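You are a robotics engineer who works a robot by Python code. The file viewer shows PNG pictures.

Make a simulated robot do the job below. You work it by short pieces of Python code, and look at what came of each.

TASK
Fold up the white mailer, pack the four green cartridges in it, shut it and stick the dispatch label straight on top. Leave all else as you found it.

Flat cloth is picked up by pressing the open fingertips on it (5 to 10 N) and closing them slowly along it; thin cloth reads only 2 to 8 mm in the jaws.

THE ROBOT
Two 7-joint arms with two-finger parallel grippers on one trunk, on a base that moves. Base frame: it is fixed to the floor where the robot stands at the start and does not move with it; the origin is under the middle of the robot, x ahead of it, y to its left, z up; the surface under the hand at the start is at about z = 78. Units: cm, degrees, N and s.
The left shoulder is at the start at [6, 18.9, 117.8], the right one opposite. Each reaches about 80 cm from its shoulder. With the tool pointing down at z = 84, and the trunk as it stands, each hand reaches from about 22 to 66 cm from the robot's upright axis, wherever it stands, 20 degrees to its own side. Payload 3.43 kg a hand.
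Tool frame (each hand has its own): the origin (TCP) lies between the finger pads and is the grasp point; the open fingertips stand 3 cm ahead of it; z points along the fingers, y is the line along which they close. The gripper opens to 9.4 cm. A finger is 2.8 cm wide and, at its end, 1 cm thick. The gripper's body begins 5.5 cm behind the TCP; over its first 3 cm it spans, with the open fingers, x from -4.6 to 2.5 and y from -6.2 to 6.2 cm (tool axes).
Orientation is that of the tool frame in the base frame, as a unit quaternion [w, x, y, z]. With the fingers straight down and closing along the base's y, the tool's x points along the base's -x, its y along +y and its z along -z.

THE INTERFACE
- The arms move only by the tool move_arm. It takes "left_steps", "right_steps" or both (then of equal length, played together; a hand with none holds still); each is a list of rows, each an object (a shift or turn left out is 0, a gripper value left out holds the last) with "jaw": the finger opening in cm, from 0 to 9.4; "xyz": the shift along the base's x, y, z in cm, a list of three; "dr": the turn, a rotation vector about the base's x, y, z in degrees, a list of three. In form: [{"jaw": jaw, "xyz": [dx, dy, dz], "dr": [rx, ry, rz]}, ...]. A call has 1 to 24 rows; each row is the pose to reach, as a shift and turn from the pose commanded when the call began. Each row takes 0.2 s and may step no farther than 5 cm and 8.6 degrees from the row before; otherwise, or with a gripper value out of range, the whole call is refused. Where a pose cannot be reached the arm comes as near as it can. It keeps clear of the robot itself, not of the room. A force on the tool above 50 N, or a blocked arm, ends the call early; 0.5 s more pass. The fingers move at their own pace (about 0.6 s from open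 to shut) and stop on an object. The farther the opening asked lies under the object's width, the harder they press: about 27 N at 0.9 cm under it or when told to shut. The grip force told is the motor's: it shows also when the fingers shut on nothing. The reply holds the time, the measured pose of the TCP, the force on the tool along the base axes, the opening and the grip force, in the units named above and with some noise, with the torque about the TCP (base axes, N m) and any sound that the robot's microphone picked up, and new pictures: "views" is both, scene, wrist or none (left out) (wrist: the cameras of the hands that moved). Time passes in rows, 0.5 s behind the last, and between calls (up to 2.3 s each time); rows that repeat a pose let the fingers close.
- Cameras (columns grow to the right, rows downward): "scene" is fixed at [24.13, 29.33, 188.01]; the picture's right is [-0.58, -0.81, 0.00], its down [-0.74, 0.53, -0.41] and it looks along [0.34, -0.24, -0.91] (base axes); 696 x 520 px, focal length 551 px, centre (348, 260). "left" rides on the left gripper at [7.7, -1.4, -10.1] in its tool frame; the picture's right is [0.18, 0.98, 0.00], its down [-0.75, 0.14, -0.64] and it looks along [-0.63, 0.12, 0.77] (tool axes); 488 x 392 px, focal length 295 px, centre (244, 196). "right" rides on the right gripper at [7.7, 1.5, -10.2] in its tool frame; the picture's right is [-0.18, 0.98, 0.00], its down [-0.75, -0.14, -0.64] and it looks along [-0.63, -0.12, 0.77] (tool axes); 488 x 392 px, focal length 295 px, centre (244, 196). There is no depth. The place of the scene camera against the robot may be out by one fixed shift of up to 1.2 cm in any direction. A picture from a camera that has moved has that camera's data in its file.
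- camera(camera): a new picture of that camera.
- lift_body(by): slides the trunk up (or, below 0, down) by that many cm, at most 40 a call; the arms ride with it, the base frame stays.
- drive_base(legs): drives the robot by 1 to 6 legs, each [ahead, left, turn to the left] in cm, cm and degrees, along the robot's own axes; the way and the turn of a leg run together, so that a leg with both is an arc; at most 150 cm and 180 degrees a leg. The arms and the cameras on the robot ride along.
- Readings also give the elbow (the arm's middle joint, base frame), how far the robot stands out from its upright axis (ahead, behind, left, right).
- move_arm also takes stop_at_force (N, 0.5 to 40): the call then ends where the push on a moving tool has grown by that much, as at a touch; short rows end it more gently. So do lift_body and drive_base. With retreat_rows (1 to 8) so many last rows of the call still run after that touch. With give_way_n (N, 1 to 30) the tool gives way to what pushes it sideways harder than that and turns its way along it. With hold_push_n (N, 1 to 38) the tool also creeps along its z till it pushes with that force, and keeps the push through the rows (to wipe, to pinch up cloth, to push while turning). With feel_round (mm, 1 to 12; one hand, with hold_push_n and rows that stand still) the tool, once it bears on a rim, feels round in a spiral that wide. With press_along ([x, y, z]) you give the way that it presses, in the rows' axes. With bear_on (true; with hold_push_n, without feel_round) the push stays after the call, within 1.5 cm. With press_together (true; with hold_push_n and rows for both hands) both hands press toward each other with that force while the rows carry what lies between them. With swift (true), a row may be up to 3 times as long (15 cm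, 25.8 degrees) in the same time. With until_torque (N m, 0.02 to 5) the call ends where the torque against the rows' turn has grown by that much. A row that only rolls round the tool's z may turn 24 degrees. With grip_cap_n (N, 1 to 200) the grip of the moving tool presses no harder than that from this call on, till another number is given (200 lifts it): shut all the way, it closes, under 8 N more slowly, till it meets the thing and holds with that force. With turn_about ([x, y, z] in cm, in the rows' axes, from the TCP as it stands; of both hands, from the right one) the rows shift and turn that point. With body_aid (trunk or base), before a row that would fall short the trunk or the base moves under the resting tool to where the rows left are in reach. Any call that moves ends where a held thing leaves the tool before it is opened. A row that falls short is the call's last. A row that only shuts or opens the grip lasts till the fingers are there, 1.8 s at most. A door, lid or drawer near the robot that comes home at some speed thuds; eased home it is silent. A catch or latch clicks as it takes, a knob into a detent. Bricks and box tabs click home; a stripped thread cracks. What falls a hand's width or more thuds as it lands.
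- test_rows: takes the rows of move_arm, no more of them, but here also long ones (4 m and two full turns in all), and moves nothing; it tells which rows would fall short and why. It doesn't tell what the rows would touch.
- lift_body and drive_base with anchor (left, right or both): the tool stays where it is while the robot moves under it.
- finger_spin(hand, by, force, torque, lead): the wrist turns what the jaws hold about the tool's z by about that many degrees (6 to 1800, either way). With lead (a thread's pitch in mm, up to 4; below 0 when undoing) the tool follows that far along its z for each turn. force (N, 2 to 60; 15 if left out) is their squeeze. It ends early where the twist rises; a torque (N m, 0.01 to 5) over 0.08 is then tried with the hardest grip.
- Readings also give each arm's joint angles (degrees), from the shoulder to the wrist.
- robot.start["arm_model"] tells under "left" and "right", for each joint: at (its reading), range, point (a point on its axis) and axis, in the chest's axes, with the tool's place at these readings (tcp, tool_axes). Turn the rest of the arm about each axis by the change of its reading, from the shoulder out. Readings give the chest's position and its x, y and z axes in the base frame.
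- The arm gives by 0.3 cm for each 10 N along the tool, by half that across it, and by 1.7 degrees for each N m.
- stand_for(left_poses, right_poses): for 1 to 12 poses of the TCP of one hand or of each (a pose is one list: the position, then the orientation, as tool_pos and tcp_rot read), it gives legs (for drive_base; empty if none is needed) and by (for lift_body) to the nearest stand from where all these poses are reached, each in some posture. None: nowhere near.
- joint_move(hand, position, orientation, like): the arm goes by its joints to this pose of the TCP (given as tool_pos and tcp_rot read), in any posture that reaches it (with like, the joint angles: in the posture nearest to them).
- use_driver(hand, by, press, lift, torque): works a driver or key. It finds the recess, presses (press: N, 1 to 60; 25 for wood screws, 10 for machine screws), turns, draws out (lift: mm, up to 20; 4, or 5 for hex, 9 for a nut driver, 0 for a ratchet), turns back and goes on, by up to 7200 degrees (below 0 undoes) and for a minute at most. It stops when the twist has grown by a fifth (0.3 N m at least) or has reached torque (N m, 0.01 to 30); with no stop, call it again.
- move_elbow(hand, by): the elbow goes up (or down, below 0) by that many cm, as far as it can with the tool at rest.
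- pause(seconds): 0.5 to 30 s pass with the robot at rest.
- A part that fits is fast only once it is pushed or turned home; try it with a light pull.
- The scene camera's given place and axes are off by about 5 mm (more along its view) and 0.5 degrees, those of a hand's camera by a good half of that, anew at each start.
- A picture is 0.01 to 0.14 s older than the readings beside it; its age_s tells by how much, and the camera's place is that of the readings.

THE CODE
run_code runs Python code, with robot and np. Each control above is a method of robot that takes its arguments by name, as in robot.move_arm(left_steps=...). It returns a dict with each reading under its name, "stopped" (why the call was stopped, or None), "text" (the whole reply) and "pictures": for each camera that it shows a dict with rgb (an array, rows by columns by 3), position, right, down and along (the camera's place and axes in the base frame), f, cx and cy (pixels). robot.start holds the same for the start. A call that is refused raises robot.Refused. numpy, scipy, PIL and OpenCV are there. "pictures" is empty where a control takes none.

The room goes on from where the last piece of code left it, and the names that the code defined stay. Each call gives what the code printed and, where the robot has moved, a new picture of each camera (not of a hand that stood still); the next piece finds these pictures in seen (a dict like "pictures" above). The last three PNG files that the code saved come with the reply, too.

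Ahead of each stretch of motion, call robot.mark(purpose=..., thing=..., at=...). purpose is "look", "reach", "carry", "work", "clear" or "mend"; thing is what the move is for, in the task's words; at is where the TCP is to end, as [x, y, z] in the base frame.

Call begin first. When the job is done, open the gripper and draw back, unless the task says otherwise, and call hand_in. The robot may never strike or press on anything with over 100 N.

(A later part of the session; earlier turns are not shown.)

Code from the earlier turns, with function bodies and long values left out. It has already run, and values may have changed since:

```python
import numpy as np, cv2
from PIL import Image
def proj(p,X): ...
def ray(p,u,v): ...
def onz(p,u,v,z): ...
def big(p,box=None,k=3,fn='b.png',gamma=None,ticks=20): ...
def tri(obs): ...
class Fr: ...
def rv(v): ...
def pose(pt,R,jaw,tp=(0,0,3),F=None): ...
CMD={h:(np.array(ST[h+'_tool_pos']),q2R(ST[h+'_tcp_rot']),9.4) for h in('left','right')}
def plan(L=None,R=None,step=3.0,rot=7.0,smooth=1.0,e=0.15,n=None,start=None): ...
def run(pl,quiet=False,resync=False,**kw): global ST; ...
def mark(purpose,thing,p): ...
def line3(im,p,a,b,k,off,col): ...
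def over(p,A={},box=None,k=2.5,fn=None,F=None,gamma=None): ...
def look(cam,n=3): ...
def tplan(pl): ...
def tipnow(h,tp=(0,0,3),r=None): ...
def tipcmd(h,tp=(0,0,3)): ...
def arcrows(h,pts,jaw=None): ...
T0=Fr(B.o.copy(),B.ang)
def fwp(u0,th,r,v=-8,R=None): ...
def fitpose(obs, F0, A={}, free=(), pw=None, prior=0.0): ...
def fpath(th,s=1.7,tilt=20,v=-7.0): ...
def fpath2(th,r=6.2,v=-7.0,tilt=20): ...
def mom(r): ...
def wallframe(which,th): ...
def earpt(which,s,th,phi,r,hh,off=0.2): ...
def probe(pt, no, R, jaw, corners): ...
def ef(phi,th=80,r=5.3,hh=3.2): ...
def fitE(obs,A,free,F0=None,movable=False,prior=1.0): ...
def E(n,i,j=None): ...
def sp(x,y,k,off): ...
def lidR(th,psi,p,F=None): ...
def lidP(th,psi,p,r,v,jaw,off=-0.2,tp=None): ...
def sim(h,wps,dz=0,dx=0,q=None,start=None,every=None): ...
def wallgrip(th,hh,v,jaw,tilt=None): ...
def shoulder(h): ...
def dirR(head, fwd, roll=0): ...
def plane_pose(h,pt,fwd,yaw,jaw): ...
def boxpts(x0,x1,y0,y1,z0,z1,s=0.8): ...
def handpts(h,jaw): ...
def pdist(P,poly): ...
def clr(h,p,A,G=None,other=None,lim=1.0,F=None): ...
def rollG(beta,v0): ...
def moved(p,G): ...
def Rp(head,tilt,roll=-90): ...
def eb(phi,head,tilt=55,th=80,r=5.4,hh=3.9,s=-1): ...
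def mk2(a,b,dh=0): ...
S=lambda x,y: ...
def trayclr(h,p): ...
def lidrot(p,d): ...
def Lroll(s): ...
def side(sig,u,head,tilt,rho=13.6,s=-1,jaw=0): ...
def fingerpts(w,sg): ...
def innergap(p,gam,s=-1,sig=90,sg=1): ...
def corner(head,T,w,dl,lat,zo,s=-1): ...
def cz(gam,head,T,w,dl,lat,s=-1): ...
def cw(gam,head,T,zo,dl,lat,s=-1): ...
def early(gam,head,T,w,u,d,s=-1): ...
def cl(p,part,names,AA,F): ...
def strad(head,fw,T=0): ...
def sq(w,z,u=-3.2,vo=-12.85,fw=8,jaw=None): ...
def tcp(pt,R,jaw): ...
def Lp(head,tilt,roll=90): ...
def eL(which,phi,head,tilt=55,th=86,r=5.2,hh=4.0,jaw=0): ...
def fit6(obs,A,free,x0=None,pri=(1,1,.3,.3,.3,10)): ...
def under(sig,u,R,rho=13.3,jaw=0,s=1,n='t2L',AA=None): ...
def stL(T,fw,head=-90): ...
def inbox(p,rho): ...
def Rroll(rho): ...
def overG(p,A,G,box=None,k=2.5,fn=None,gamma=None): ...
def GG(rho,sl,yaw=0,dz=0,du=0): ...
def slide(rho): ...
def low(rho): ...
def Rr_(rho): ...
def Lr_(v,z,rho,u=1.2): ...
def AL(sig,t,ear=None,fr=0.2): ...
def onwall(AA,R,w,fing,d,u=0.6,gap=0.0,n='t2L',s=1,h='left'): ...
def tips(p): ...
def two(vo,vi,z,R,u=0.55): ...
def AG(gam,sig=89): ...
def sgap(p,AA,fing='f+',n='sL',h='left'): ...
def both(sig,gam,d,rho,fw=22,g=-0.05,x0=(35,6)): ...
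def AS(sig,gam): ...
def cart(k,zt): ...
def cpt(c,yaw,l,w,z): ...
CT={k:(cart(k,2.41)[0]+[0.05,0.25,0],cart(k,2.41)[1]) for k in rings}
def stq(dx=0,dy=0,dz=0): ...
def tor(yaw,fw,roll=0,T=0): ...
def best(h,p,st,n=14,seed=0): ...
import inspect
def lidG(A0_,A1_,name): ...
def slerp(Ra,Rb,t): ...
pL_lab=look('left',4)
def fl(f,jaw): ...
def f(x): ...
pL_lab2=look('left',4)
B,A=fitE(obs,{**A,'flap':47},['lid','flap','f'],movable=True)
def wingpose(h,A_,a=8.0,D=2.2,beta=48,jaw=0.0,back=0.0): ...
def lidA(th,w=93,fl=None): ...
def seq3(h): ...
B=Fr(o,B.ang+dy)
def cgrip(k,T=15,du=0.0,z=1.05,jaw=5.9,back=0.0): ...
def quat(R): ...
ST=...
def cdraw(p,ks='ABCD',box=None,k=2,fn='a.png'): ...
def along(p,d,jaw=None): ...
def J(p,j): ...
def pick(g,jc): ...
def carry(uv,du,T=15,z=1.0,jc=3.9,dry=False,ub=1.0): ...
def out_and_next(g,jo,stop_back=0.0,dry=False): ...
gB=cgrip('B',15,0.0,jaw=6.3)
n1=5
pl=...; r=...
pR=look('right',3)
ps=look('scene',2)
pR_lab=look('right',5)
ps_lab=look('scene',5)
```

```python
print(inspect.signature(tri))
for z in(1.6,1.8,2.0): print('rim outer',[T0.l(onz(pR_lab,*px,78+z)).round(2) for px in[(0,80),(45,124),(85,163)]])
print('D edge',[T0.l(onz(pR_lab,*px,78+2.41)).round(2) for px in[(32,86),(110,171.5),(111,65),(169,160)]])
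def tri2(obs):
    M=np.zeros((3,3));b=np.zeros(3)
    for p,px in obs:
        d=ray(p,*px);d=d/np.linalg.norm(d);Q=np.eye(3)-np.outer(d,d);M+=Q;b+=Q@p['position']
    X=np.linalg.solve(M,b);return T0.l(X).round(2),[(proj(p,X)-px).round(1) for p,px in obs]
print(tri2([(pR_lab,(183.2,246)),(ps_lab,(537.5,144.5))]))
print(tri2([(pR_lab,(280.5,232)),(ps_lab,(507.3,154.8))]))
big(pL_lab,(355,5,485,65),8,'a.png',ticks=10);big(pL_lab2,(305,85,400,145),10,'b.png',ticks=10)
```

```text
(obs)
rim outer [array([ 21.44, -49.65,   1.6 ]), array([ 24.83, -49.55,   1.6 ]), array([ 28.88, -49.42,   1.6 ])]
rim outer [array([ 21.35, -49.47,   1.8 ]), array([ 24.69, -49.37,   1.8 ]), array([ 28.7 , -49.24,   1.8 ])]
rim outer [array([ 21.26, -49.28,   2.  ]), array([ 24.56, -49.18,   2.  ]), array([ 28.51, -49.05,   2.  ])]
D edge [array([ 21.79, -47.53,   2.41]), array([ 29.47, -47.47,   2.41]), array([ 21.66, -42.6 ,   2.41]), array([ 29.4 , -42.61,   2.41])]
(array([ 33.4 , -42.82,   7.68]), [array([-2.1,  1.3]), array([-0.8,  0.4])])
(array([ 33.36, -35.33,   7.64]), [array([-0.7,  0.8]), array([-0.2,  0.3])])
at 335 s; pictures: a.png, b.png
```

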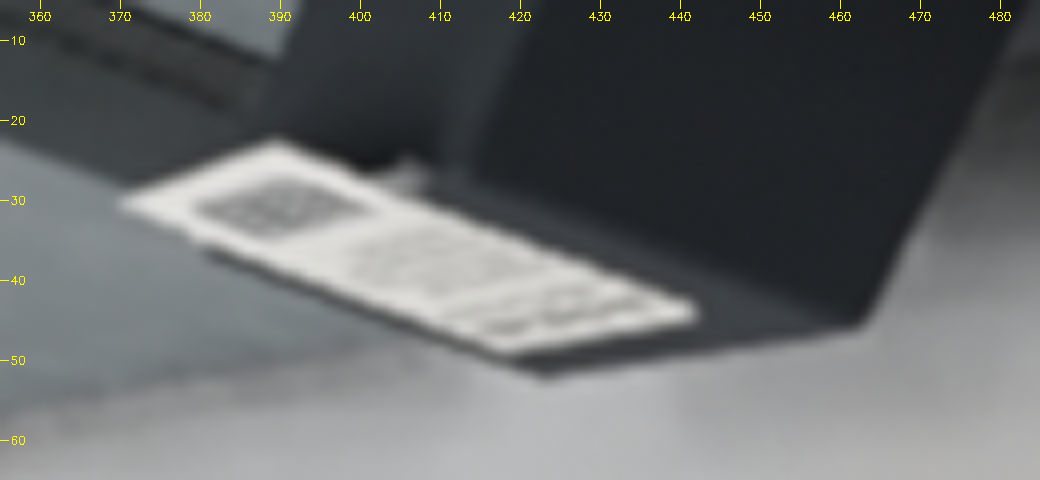

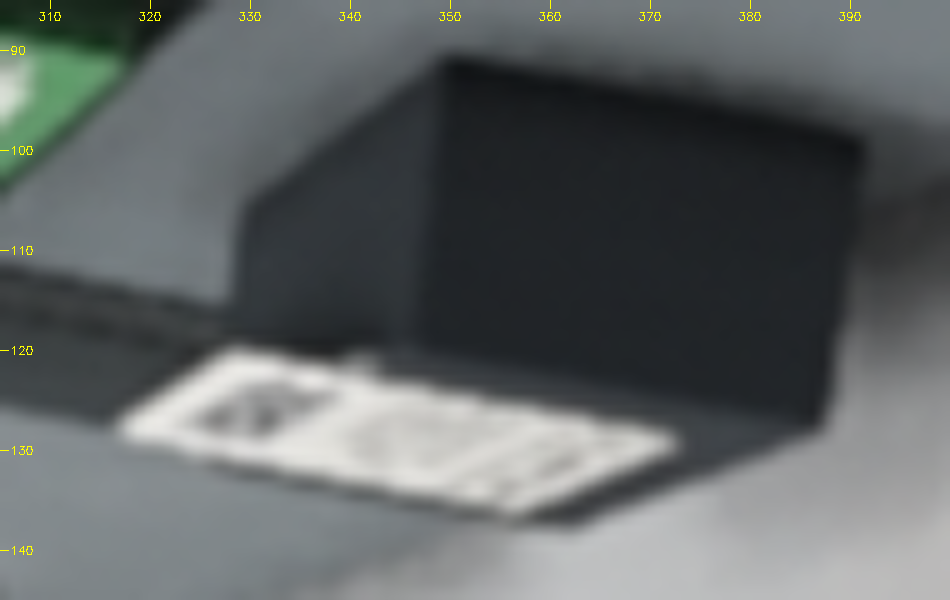

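```python
CT['C']=(np.array([26.7,-36.23,2.41]),-91.0);CT['D']=(np.array([25.55,-45.07,2.41]),0.2)
gC=cgrip('C',15,0.0,jaw=8.7);gC=(gC[0]+T0.d([0,0.05,0]),gC[1],8.7)
r=pick(gC,6.9)
def carryC(dry=False):
    c=CMD['right'];R=dirR(0,15);t=B.l(c[0]+c[1][:,2]*3);j=6.9
    pp=pose([4.6,0,1.02],R,j)
    ws=[pose(t+[-1.0,0,3.8],c[1],j),pose([3.0,-25.5,10.5],R,j),pose([0.3,-17,11.2],R,j),pose([0.3,-1.0,11.0],R,j),pose([3.0,0,6.2],R,j),pp]
    pl=plan(R=ws,step=3.6,e=0.25)
    if dry:
        for p in pl['right']: print(B.l(p[0]+p[1][:,2]*3).round(1),clr('right',J(p,7.9),A,lim=3))
    return pl
pl=carryC(True);tplan(pl)
sim('right',pl['right'][3::4])
```

```text
right t337.1 tip [ 12.14 -31.11   1.09] err [-0.02 -0.05  0.04] 0.3deg F [-0.82  0.42 -0.1 ] T [-0.03  0.04 -0.02] jaw 7.89 26.6
   > right joints allow a turn about the tool's z of: [190.0, -150.0]
   > stops so far: 2, the hardest at 62 N
[ 12.1 -31.1   1.4] {'f+/table': 1.1, 'f-/table': 1.1}
[ 11.8 -31.1   2.5] {'f+/table': 2.2, 'f-/table': 2.2}
[ 11.  -30.8   4. ] {}
[  9.6 -29.9   5.8] {}
[  7.2 -28.4   7.6] {}
[  4.7 -26.5   9.3] {}
[  2.8 -24.   10.4] {}
[  1.5 -20.8  10.9] {}
[  0.6 -17.4  11.1] {'f+/sR': 2.9, 'f+/t1R': 2.9, 'f+/t2R': 2.9}
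[  0.3 -13.8  11.2] {}
[  0.3 -10.2  11.1] {}
[ 0.3 -6.6 11.1] {'f-/t1R': 2.8, 'f-/t2R': 2.8}
[ 0.4 -3.2 10.9] {}
[ 1.2 -1.   9.4] {}
[ 2.6 -0.2  6.7] {}
[ 3.6 -0.   4.3] {'body/lid': 2.8, 'wrist/flap': 2.3}
[4.2 0.  2.5] {'f+/table': 2.1, 'f+/base': 2.0, 'f+/b': 2.4, 'f-/table': 2.1, 'f-/base': 2.0, 'f-/b': 2.4, 'body/lid': 2.0, 'wrist/flap': 2.3}
[4.5 0.  1.4] {'f+/table': 1.0, 'f+/base': 0.9, 'f+/b': 2.1, 'f-/table': 1.0, 'f-/base': 0.9, 'f-/b': 2.1, 'body/lid': 1.5, 'cam/f': 2.8, 'wrist/flap': 2.6}
[4.6 0.  1. ] {'f+/table': 0.7, 'f+/base': 0.5, 'f+/b': 2.0, 'f-/table': 0.7, 'f-/base': 0.5, 'f-/b': 2.0, 'body/b': 2.9, 'body/lid': 1.4, 'cam/f': 2.4, 'wrist/flap': 2.8}
19 every row is in reach
[ 14.  52.  26.  62.   8.  25. -20.] err 0.0 J6 [  3. -30.  29.] elb [-16. -25.  47.]
[  4.  27.  36.  88.   5.  14. -10.] err 0.0 J6 [ -5. -21.  34.] elb [-21. -19.  56.]
[-17.  26.  39.  85. -14.  16.  29.] err 0.0 J6 [-6. -7. 34.] elb [-22. -11.  55.]
[-24.  44.  36.  67. -18.  19.  39.] err 0.0 J6 [-3. -0. 27.] elb [-19.  -7.  48.]
at 337 s; pictures: scene, right
```

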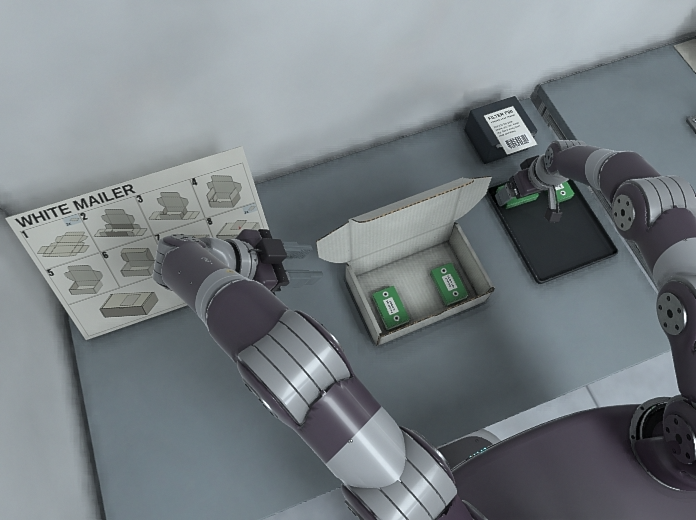

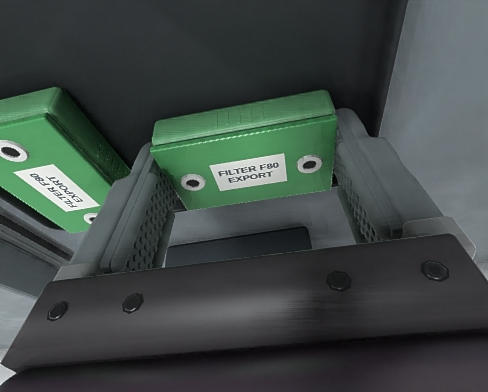

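```python
mark('carry','green cartridge',pl['right'][-1])
r=run(pl)
if not r['stopped'] and abs(r['right_opening']-7.89)<.2:
    pR_C=look('right',2)
    gD=cgrip('D',15,0.0,jaw=5.5)
    c=CMD['right'];R=c[1]
    ws=[pose([3.0,0,6.2],R,8.6),pose([0.3,-1.0,10.8],R,8.6),pose([0.5,-18,10.8],R,7),pose([5.5,-31,9.5],gD[1],5.5),along(gD,-5.0)]
    pl=plan(R=ws,step=3.8,e=0.22);pl['right']=[J(c,8.6)]+[J(p,8.6) if B.l(p[0])[2]<12 and B.l(p[0])[1]>-3 else p for p in pl['right']]
    mark('reach','green cartridge',ws[-1])
    r=run(pl)
pR=look('right',4);ps=look('scene',2)
im=big(pR,(120,0,400,260),4,None,gamma=0.55)
off=np.array([120,0])
for sg in(1,-1):
    P=[gD[0]+gD[1]@[a,sg*y,3] for a,y in((1.4,2.75),(1.4,3.75),(-1.4,3.75),(-1.4,2.75))]
    for i in range(4): line3(im,pR,P[i],P[(i+1)%4],4,off,(255,40,40))
Image.fromarray(im).save('a.png')
over(ps,A,(280,140,580,400),3,'b.png')
```

```text
right t341.3 tip [4.62 0.1  1.14] err [0.02 0.1  0.12] 0.2deg F [ 0.   0.  -0.7] T [-0.04 -0.01 -0.02] jaw 7.89 26.4
   > right joints allow a turn about the tool's z of: [140.0, -220.0]
   > stops so far: 2, the hardest at 62 N
right t346.5 tip [  9.58 -39.9    5.92] err [0.04 0.02 0.04] 0.2deg F [0.29 0.07 0.7 ] T [-0.03  0.01  0.02] jaw 5.54 0.1
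   > right joints allow a turn about the tool's z of: [200.0, -140.0]
   > stops so far: 2, the hardest at 62 N
at 347 s; pictures: scene, right, a.png, b.png
```

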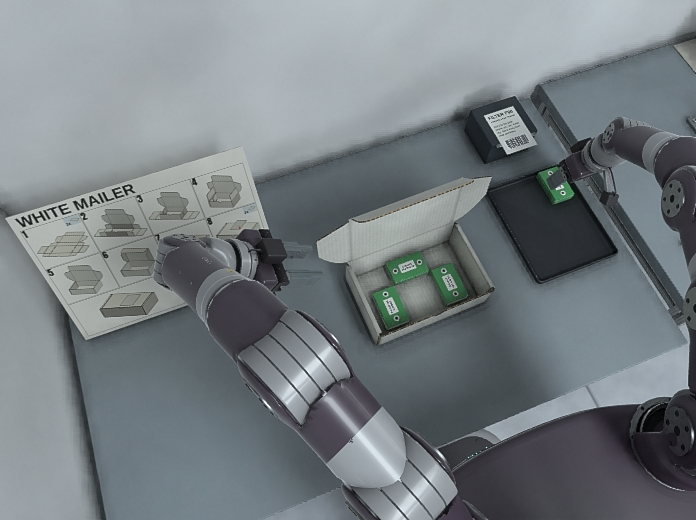

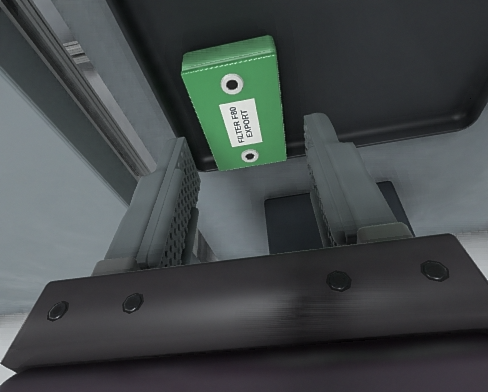

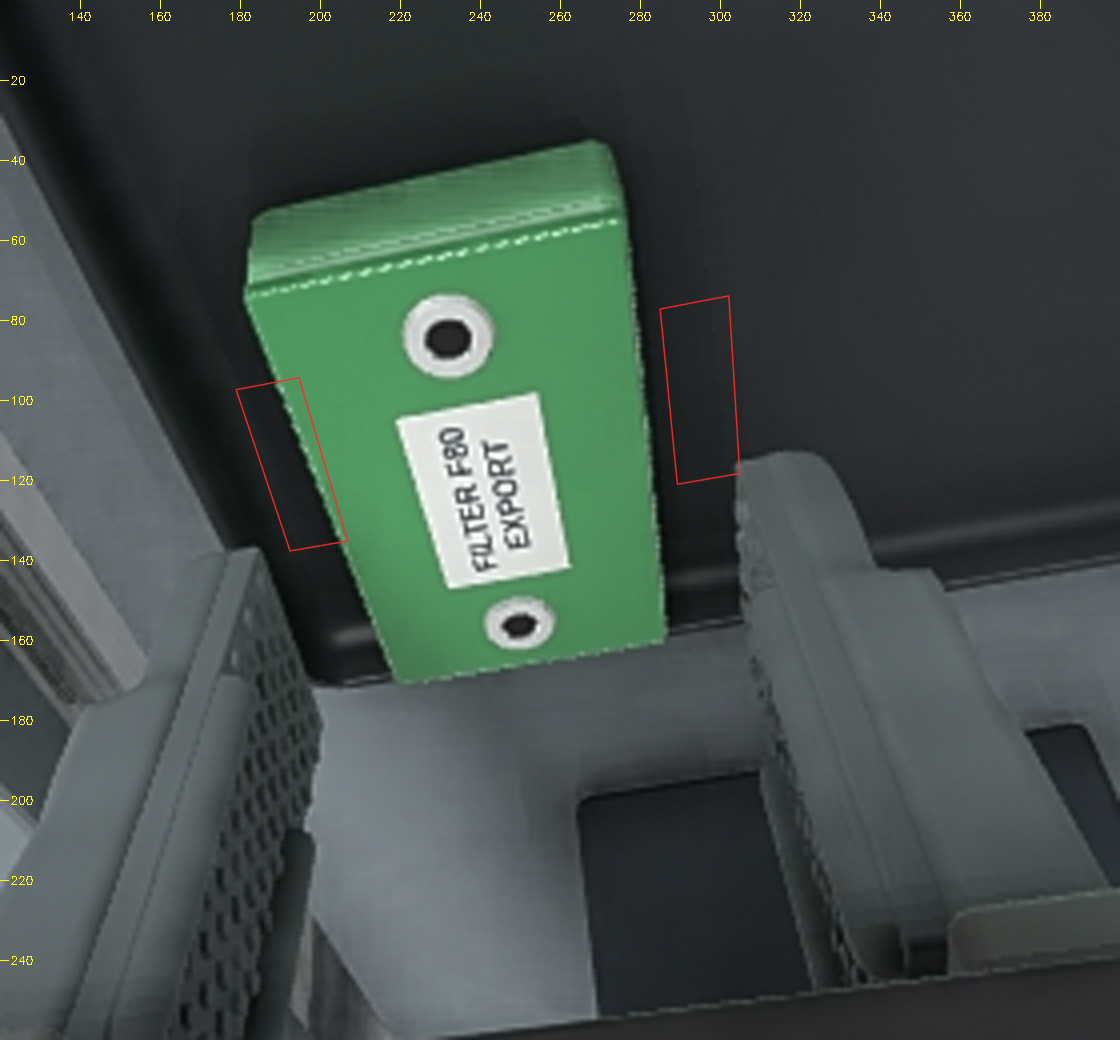

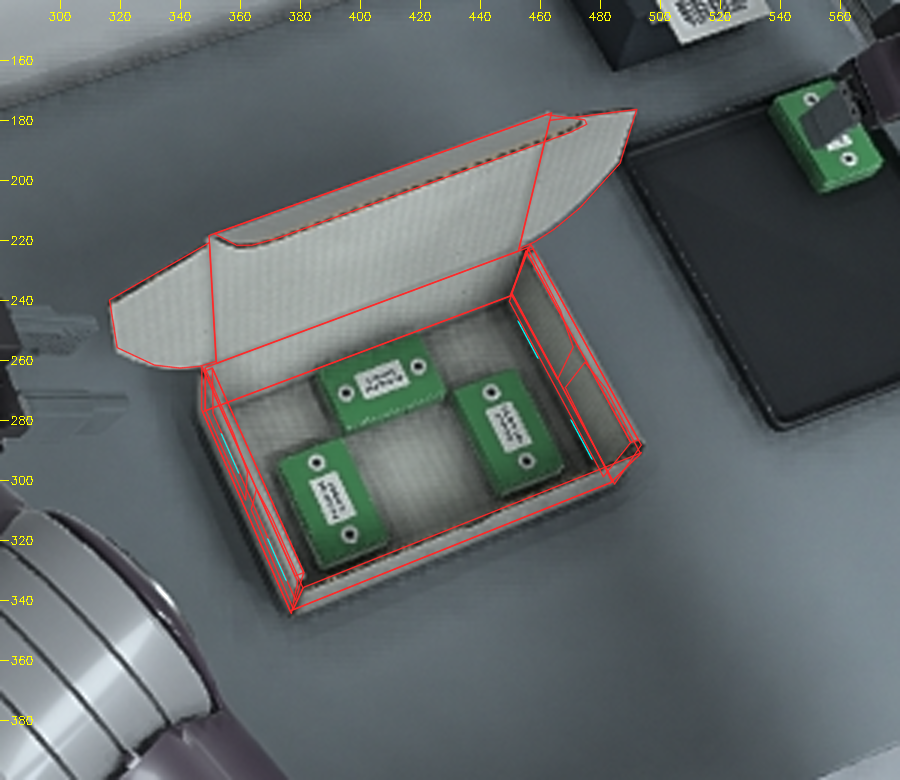

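```python
for k,(a,b) in dict(A=((385.5,294),(396.5,318)),B=((444,270.5),(455.5,293.3)),C=((395.3,271),(419.5,262))).items():
    print(k,B.l(onz(ps,*a,78+2.3)).round(2),B.l(onz(ps,*b,78+2.3)).round(2))
mark('reach','green cartridge',gD)
pl=plan(R=[gD],step=1.5,e=0.2)
r=run(pl,stop_at_force=8)
if not r['stopped']:
    r=run({'right':[J(gD,3.9)]*2})
```

```text
A [0.59 6.82 2.3 ] [-5.04  6.85  2.3 ]
B [ 0.78 -6.82  2.3 ] [-4.76 -6.76  2.3 ]
C [4.56 2.8  2.3 ] [ 4.52 -2.84  2.3 ]
right t349.0 tip [ 10.92 -39.79   1.1 ] err [0.08 0.14 0.05] 0.1deg F [ 0.07 -0.29  0.5 ] T [ 0.02 -0.01 -0.01] jaw 5.54 0.1
   > right joints allow a turn about the tool's z of: [200.0, -140.0]
   > stops so far: 2, the hardest at 62 N
right t349.8 tip [ 10.91 -39.79   1.11] err [0.08 0.15 0.06] 0.1deg F [-0.27  0.24  0.9 ] T [-0.01  0.05 -0.03] jaw 4.89 27.4
   > right joints allow a turn about the tool's z of: [200.0, -140.0]
   > stops so far: 2, the hardest at 62 N
at 350 s; pictures: scene, right
```

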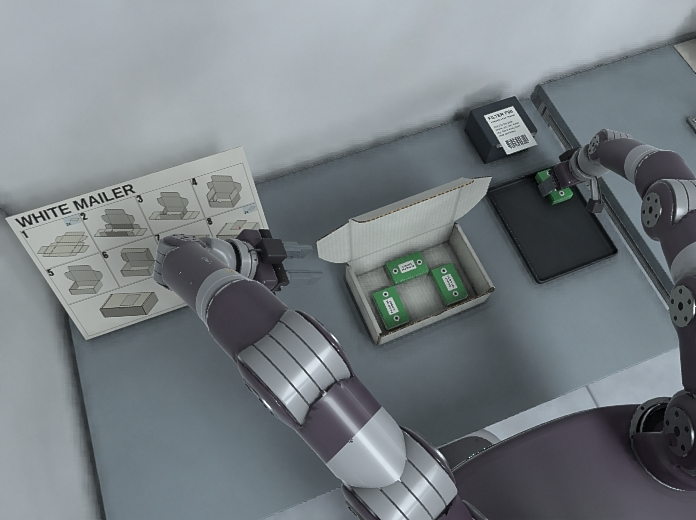

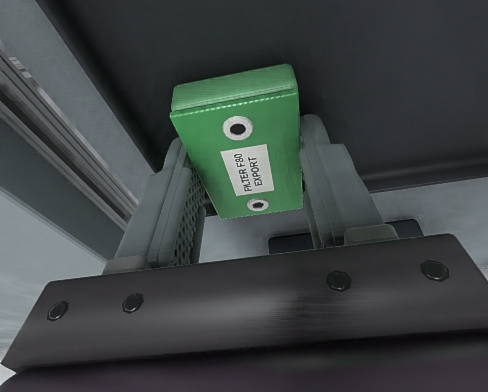

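```python
pl=carry((-2.35,0.0),0.0,z=1.02,dry=True)
r=carry((-2.35,0.0),0.0,z=1.02)
pR=look('right',2)
```

```text
[ 10.8 -39.9   1.4] {'f+/table': 1.0, 'f-/table': 1.0}
[ 10.8 -39.9   2.3] {}
[ 10.5 -39.7   3.7] {}
[  9.7 -38.8   5.3] {}
[  8.2 -37.1   6.9] {}
[  6.3 -34.8   8.5] {}
[  4.3 -32.4  10.2] {}
[  2.9 -29.5  11.1] {}
[  2.  -26.2  11.3] {}
[  1.3 -22.8  11.3] {}
[  0.5 -19.3  11.3] {}
[ -0.2 -15.8  11.3] {}
[ -0.9 -12.4  11.3] {}
[-1.7 -8.9 11.3] {}
[-2.4 -5.5 11.3] {}
[-3.  -2.4 10.8] {}
[-3.  -0.6  8.9] {}
[-2.7 -0.2  6.2] {}
[-2.5 -0.   3.9] {}
[-2.4  0.   2.3] {}
[-2.4 -0.   1.3] {'f+/table': 1.0, 'f+/base': 0.8, 'f-/table': 1.0, 'f-/base': 0.8}
[-2.4 -0.   1. ] {'f+/table': 0.7, 'f+/base': 0.5, 'f-/table': 0.7, 'f-/base': 0.5}
right t355.1 tip [-2.32 -0.08  0.97] err [ 0.03 -0.09 -0.05] 0.1deg F [-0.73  0.44 -0.8 ] T [ 0.01  0.02 -0.01] jaw 4.89 27.3
   > right joints allow a turn about the tool's z of: [130.0, -290.0]
   > stops so far: 2, the hardest at 62 N
at 355 s; pictures: scene, right
```

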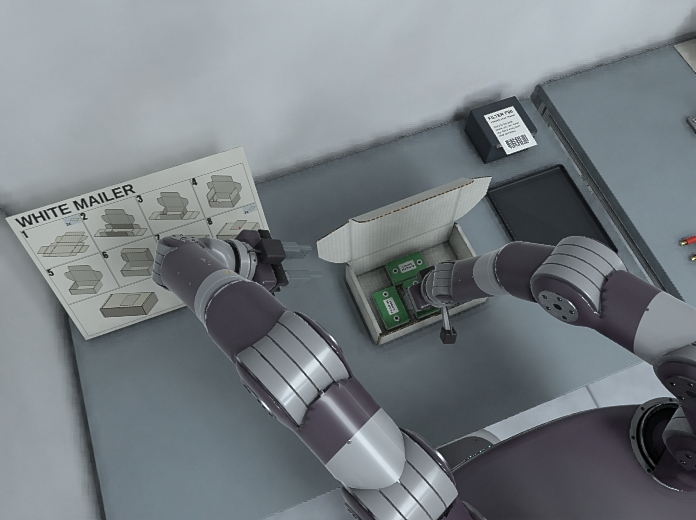

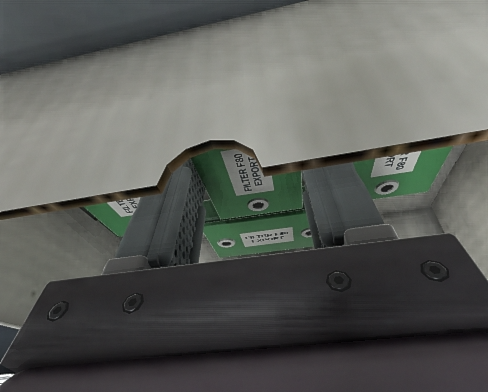

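```python
th0=180-A['b']-A['lid'];print(th0,ST['right_joint angles'])
A_0=lidA(th0,0)
WP=dict(a=7.8,D=2.2,beta=48)
preR=wingpose('right',A_0,**WP,jaw=4.0,back=7.0);preL=wingpose('left',A_0,**WP,jaw=4.0,back=7.0)
c=CMD['right']
ws=[pose([-3.4,0,6.0],c[1],5.45),pose([-3.8,-2.5,11.5],dirR(3,24),5.0),pose([-1.5,-11,16.5],dirR(22,40),4.0),pose([4.5,-18.5,21.5],dirR(60,42),4.0),preR]
pl=plan(R=ws,L=[preL],step=3.5,rot=7.5)
print(len(pl['right']))
for p,q in zip(pl['right'],pl['left']): print(B.l(p[0]+p[1][:,2]*3).round(1),clr('right',p,A,lim=2.0),B.l(q[0]+q[1][:,2]*3).round(1),clr('left',q,A,lim=2.0))
q=sim('right',ws+seq3('right')[1:])
tplan(pl)
```

```text
95.83630786310911 [-27.2, 36.7, 51.6, 68.5, -35.1, 11.5, 60.2]
19
[-2.5  0.   1.6] {'f+/table': 1.2, 'f+/base': 1.1, 'f-/table': 1.2, 'f-/base': 1.1} [ 1.9 21.1 27.4] {}
[-2.8 -0.   3.3] {} [ 2.1 21.  27.2] {}
[-3.4 -0.4  6.1] {} [ 2.5 20.9 26.8] {}
[-3.6 -1.6  9.3] {} [ 3.  20.7 26.4] {}
[-3.5 -3.4 11.7] {} [ 3.5 20.5 25.9] {}
[-2.9 -5.8 13.4] {} [ 3.9 20.4 25.5] {}
[-2.2 -8.2 14.8] {} [ 4.4 20.2 25.1] {}
[ -1.4 -10.5  16.2] {} [ 4.9 20.  24.7] {}
[ -0.4 -12.2  17.3] {} [ 5.3 19.8 24.3] {}
[  0.7 -13.6  18.3] {} [ 5.8 19.6 23.8] {}
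[  1.9 -15.1  19.2] {} [ 6.3 19.5 23.4] {}
[  3.  -16.5  20.2] {} [ 6.7 19.3 23. ] {}
[  4.1 -17.8  21. ] {} [ 7.2 19.1 22.6] {}
[  5.2 -18.4  21.3] {} [ 7.6 18.9 22.1] {}
[  6.4 -18.3  21.1] {'f-/wR': 1.5} [ 8.1 18.7 21.7] {'f+/wL': 1.7}
[  7.5 -18.3  20.9] {'f-/wR': 1.0} [ 8.6 18.6 21.3] {'f+/wL': 1.7}
[  8.5 -18.3  20.8] {'f-/wR': 1.4} [ 9.  18.4 20.9] {'f+/wL': 1.9}
[  9.1 -18.3  20.7] {'f-/wR': 1.9} [ 9.2 18.3 20.7] {}
[  9.3 -18.3  20.6] {} [ 9.3 18.3 20.6] {}
[-28.  29.  48.  78. -30.  13.  56.] err 0.0 J6 [-9. -0. 29.] elb [-22.  -7.  52.]
[-26.   3.  71.  76. -49.  12.  69.] err 0.0 J6 [-13.  -3.  33.] elb [-28. -10.  55.]
[ -2. -18.  85.  81. -64. -15.  48.] err 0.0 J6 [-16. -17.  34.] elb [-33. -17.  56.]
[  19.   20.   48.   67. -124.  -53.   61.] err 0.0 J6 [ -3. -32.  39.] elb [-24. -25.  56.]
[  16.   65.   14.   30. -142.  -90.   69.] err 0.0 J6 [ 11. -34.  38.] elb [-14. -26.  44.]
[  12.   63.   21.   34. -140.  -81.   66.] err 0.0 J6 [ 11. -29.  33.] elb [-14. -24.  43.]
[  12.   31.   46.   62. -119.  -47.   63.] err 0.0 J6 [ -0. -27.  33.] elb [-20. -23.  51.]
[  4.   0.  83.  64. -68. -25.  39.] err 0.0 J6 [-10. -20.  31.] elb [-28. -19.  52.]
[-10.  -7.  95.  69.   7. -35.  -5.] err 0.0 J6 [-16. -13.  27.] elb [-30. -15.  51.]
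[-17.   4.  95.  69.  20. -59.  -2.] err 0.0 J6 [-20. -10.  22.] elb [-28. -13.  47.]
[-19.  27.  95.  58.  20. -86.   2.] err 0.0 J6 [-22. -10.  13.] elb [-26. -12.  40.]
[-27.  25.  95.  73.  29. -97.   8.] err 0.0 J6 [-29. -10.  14.] elb [-27.  -9.  41.]
19 every row is in reach
at 355 s; pictures: scene
```

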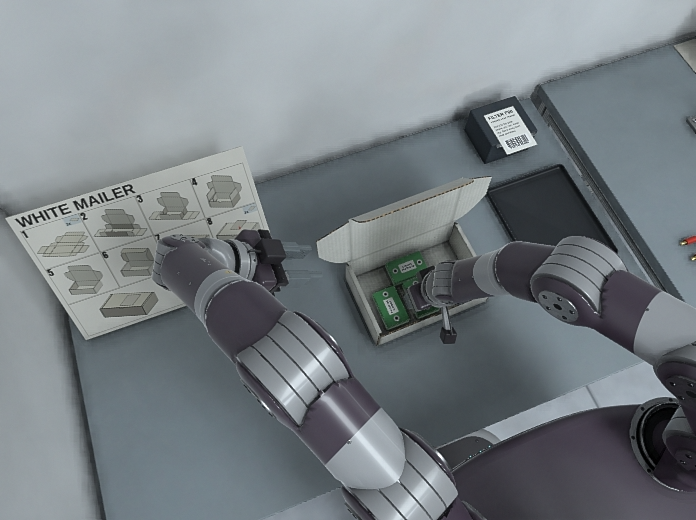

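```python
preR=wingpose('right',A_0,**WP,jaw=4.0,back=7.5);preL=wingpose('left',A_0,**WP,jaw=4.0,back=7.5)
ws=[pose([-3.4,0,6.0],c[1],5.45),pose([-3.8,-2.5,11.5],dirR(3,24),5.0),pose([-1.5,-11,17],dirR(22,41),4.0),pose([5.0,-20.0,23.0],dirR(62,44),4.0),preR]
pl=plan(R=ws,L=[pose([6.5,20.3,24.5],slerp(CMD['left'][1],preL[1],.6),4.0),preL],step=3.5,rot=7.5)
print(min([min(clr('right',p,A,lim=3).values(),default=3) for p in pl['right'][3:]]),min([min(clr('left',p,A,lim=3).values(),default=3) for p in pl['left'][3:]]))
pl['right']=[J(c,5.45)]+[J(p,5.45) for p in pl['right'][:3]]+pl['right'][3:];pl['left']=[CMD['left']]+pl['left']
if tplan(pl):
    mark('reach','lid wings of the white mailer',preR)
    r=run(pl);print(r['left_joint angles'],r['right_joint angles'])
pR=look('right',2);pL=look('left',2);ps=look('scene',3)
Image.fromarray(np.hstack([over(pL,A,None,1.5),over(pR,A,None,1.5)])).save('a.png')
over(ps,A,(280,140,580,400),3,'b.png')
```

```text
1.9 2.2
20 every row is in reach
left t360.6 tip [ 9.27 18.6  20.87] err [-0.07 -0.01 -0.14] 0.4deg F [-0.41  0.41  0.5 ] T [-0.01  0.01 -0.01] jaw 3.91 0.0
right t360.6 tip [  9.37 -18.58  20.89] err [ 0.04  0.03 -0.12] 0.3deg F [-0.29  0.75  0.4 ] T [-0.01  0.01 -0.01] jaw 4.0 0.1
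   > left joints allow a turn about the tool's z of: [240.0, -100.0]
   > right joints allow a turn about the tool's z of: [100.0, -240.0]
   > stops so far: 2, the hardest at 62 N
[15.5, 62.9, 6.0, 47.9, -140.5, -83.1, 65.3] [16.2, 64.8, 12.6, 33.0, -141.6, -89.6, 68.1]
at 361 s; pictures: scene, right, left, a.png, b.png
```

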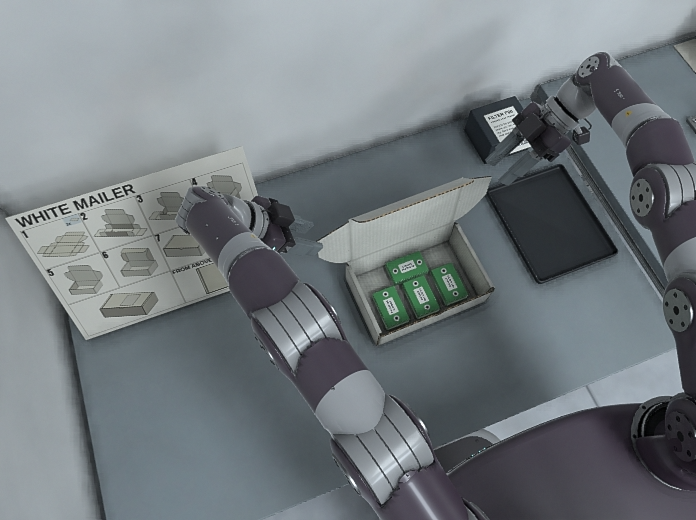

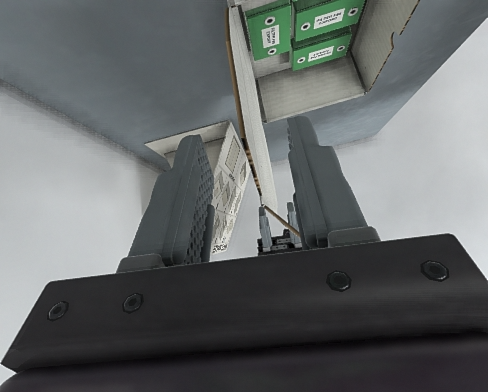

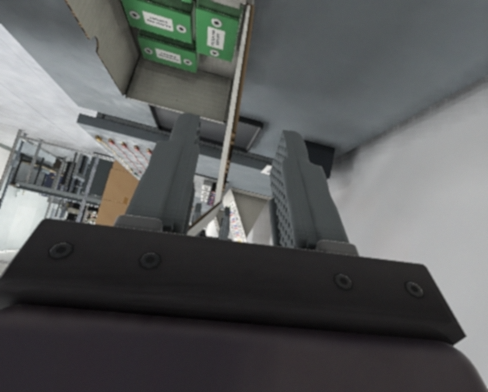

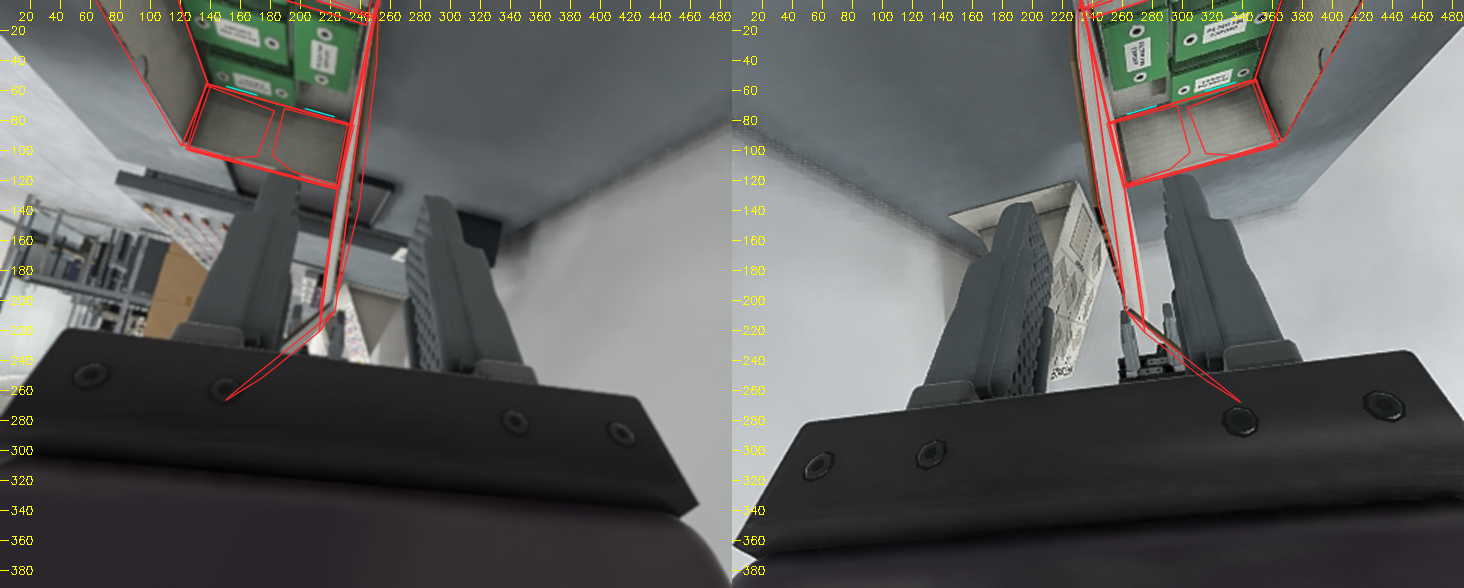

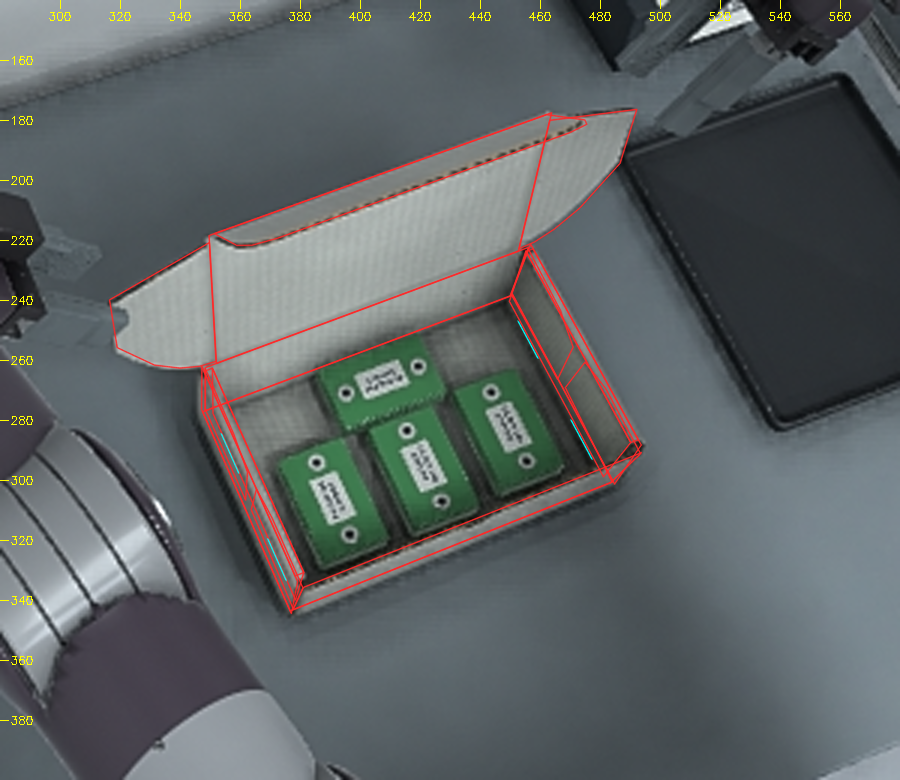

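```python
B=Fr(B.o,B.ang+0.15)
gL=wingpose('left',A_0,**WP,jaw=2.6);gR=wingpose('right',A_0,**WP,jaw=2.6)
pl=plan(L=[gL],R=[gR],step=2.5)
pl['left']+=[J(gL,0)]*3;pl['right']+=[J(gR,0)]*3
mark('reach','lid wings of the white mailer',gR)
r=run(pl,grip_cap_n=16)
path=[(95,15),(94,30),(92.5,45),(91,60),(89.5,75),(87,88),(83,95),(78,96)]
def wp(path): return {h:[wingpose(h,lidA(t,w),**WP) for t,w in path] for h in('left','right')}
if not r['stopped'] and max(r['left_opening'],r['right_opening'])<1.0:
    W=wp(path);pl=plan(L=W['left'],R=W['right'],rot=6.5,smooth=0)
    if tplan(pl):
        mark('work','lid wings of the white mailer',W['right'][-1])
        r=run(pl);print(r['left_joint angles'],r['right_joint angles'])
A1=lidA(78,94)
pR=look('right',2);pL=look('left',2);ps=look('scene',3)
Image.fromarray(np.hstack([over(pL,A1,None,1.5),over(pR,A1,None,1.5)])).save('a.png')
over(ps,A1,(280,140,580,400),3,'b.png')
```

```text
left t363.1 tip [ 8.92 13.76 15.31] err [ 0.18  0.15 -0.15] 0.5deg F [-0.11  0.9  -0.4 ] T [ 0.02 -0.01 -0.02] jaw 0.64 19.0
right t363.1 tip [  8.66 -13.53  15.47] err [-0.11  0.07  0.01] 0.2deg F [-1.1  -1.81 -0.2 ] T [-0.01 -0.01  0.02] jaw 0.64 23.9
   > left joints allow a turn about the tool's z of: [240.0, -110.0]
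   > right joints allow a turn about the tool's z of: [110.0, -240.0]
   > stops so far: 2, the hardest at 62 N
19 every row is in reach
left t367.9 tip [ 4.22 11.19 14.85] err [ 0.01  0.02 -0.02] 0.1deg F [ 1.38  3.63 -0.2 ] T [0.02 0.07 0.07] jaw 0.64 19.0
right t367.9 tip [  4.2  -11.19  14.91] err [-0.   -0.01  0.04] 0.2deg F [-0.56 -3.22  0.4 ] T [ 0.03  0.11 -0.01] jaw 0.64 23.9
   > left joints allow a turn about the tool's z of: [160.0, -190.0]
   > right joints allow a turn about the tool's z of: [190.0, -170.0]
   > stops so far: 2, the hardest at 62 N
[-19.6, -1.2, 84.9, 71.4, 39.9, -32.6, -18.0] [-16.2, 2.6, 77.8, 78.1, 29.9, -34.3, -11.6]
at 368 s; pictures: scene, right, left, a.png, b.png
```

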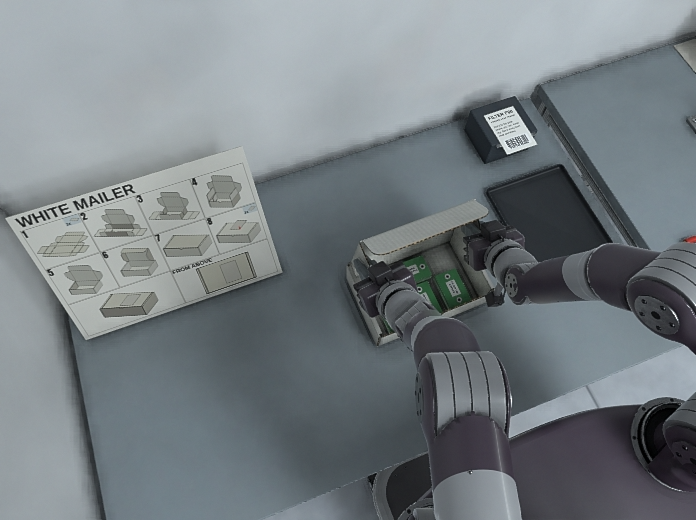

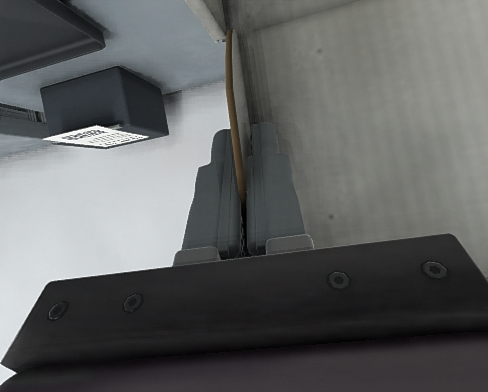

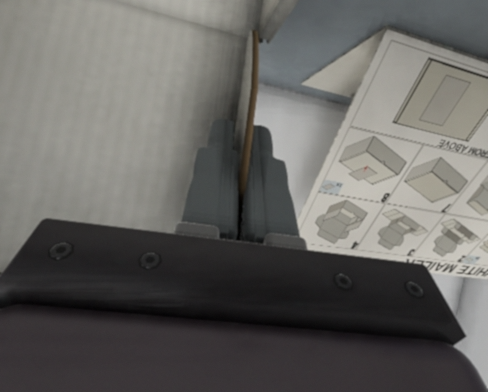

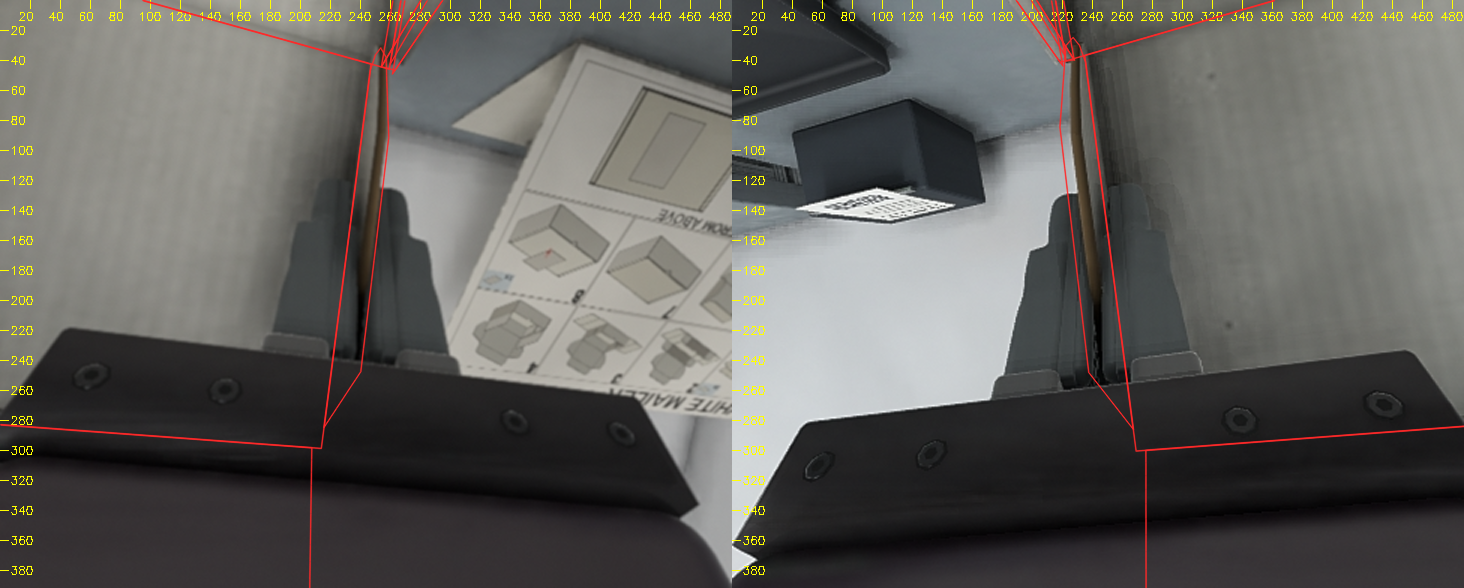

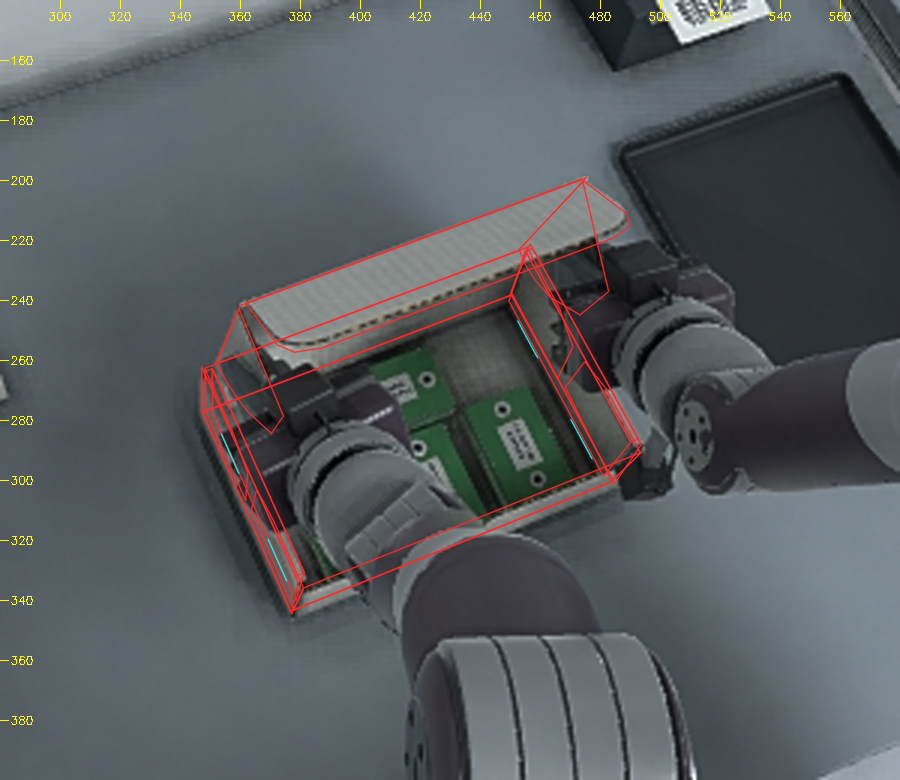

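```python
ps=look('scene',6)
big(ps,(335,195,525,355),6,'a.png',gamma=0.8,ticks=10)
pL_sheet=look('left',6);pR_lab2=look('right',6)
big(pL_sheet,(330,20,488,200),6,'b.png',ticks=10)
for k,pp in dict(B=((447.5,276.3),(459.3,299.5)),C=((422.5,266.3),),D=((419.5,289),)).items():
    print(k,[B.l(onz(ps,*a,78+2.3)).round(2) for a in pp])
```

```text
B [array([-0.71, -6.92,  2.3 ]), array([-6.3 , -6.85,  2.3 ])]
C [array([ 3.37, -3.02,  2.3 ])]
D [array([-1.07, -0.21,  2.3 ])]
at 368 s; pictures: a.png, b.png
```

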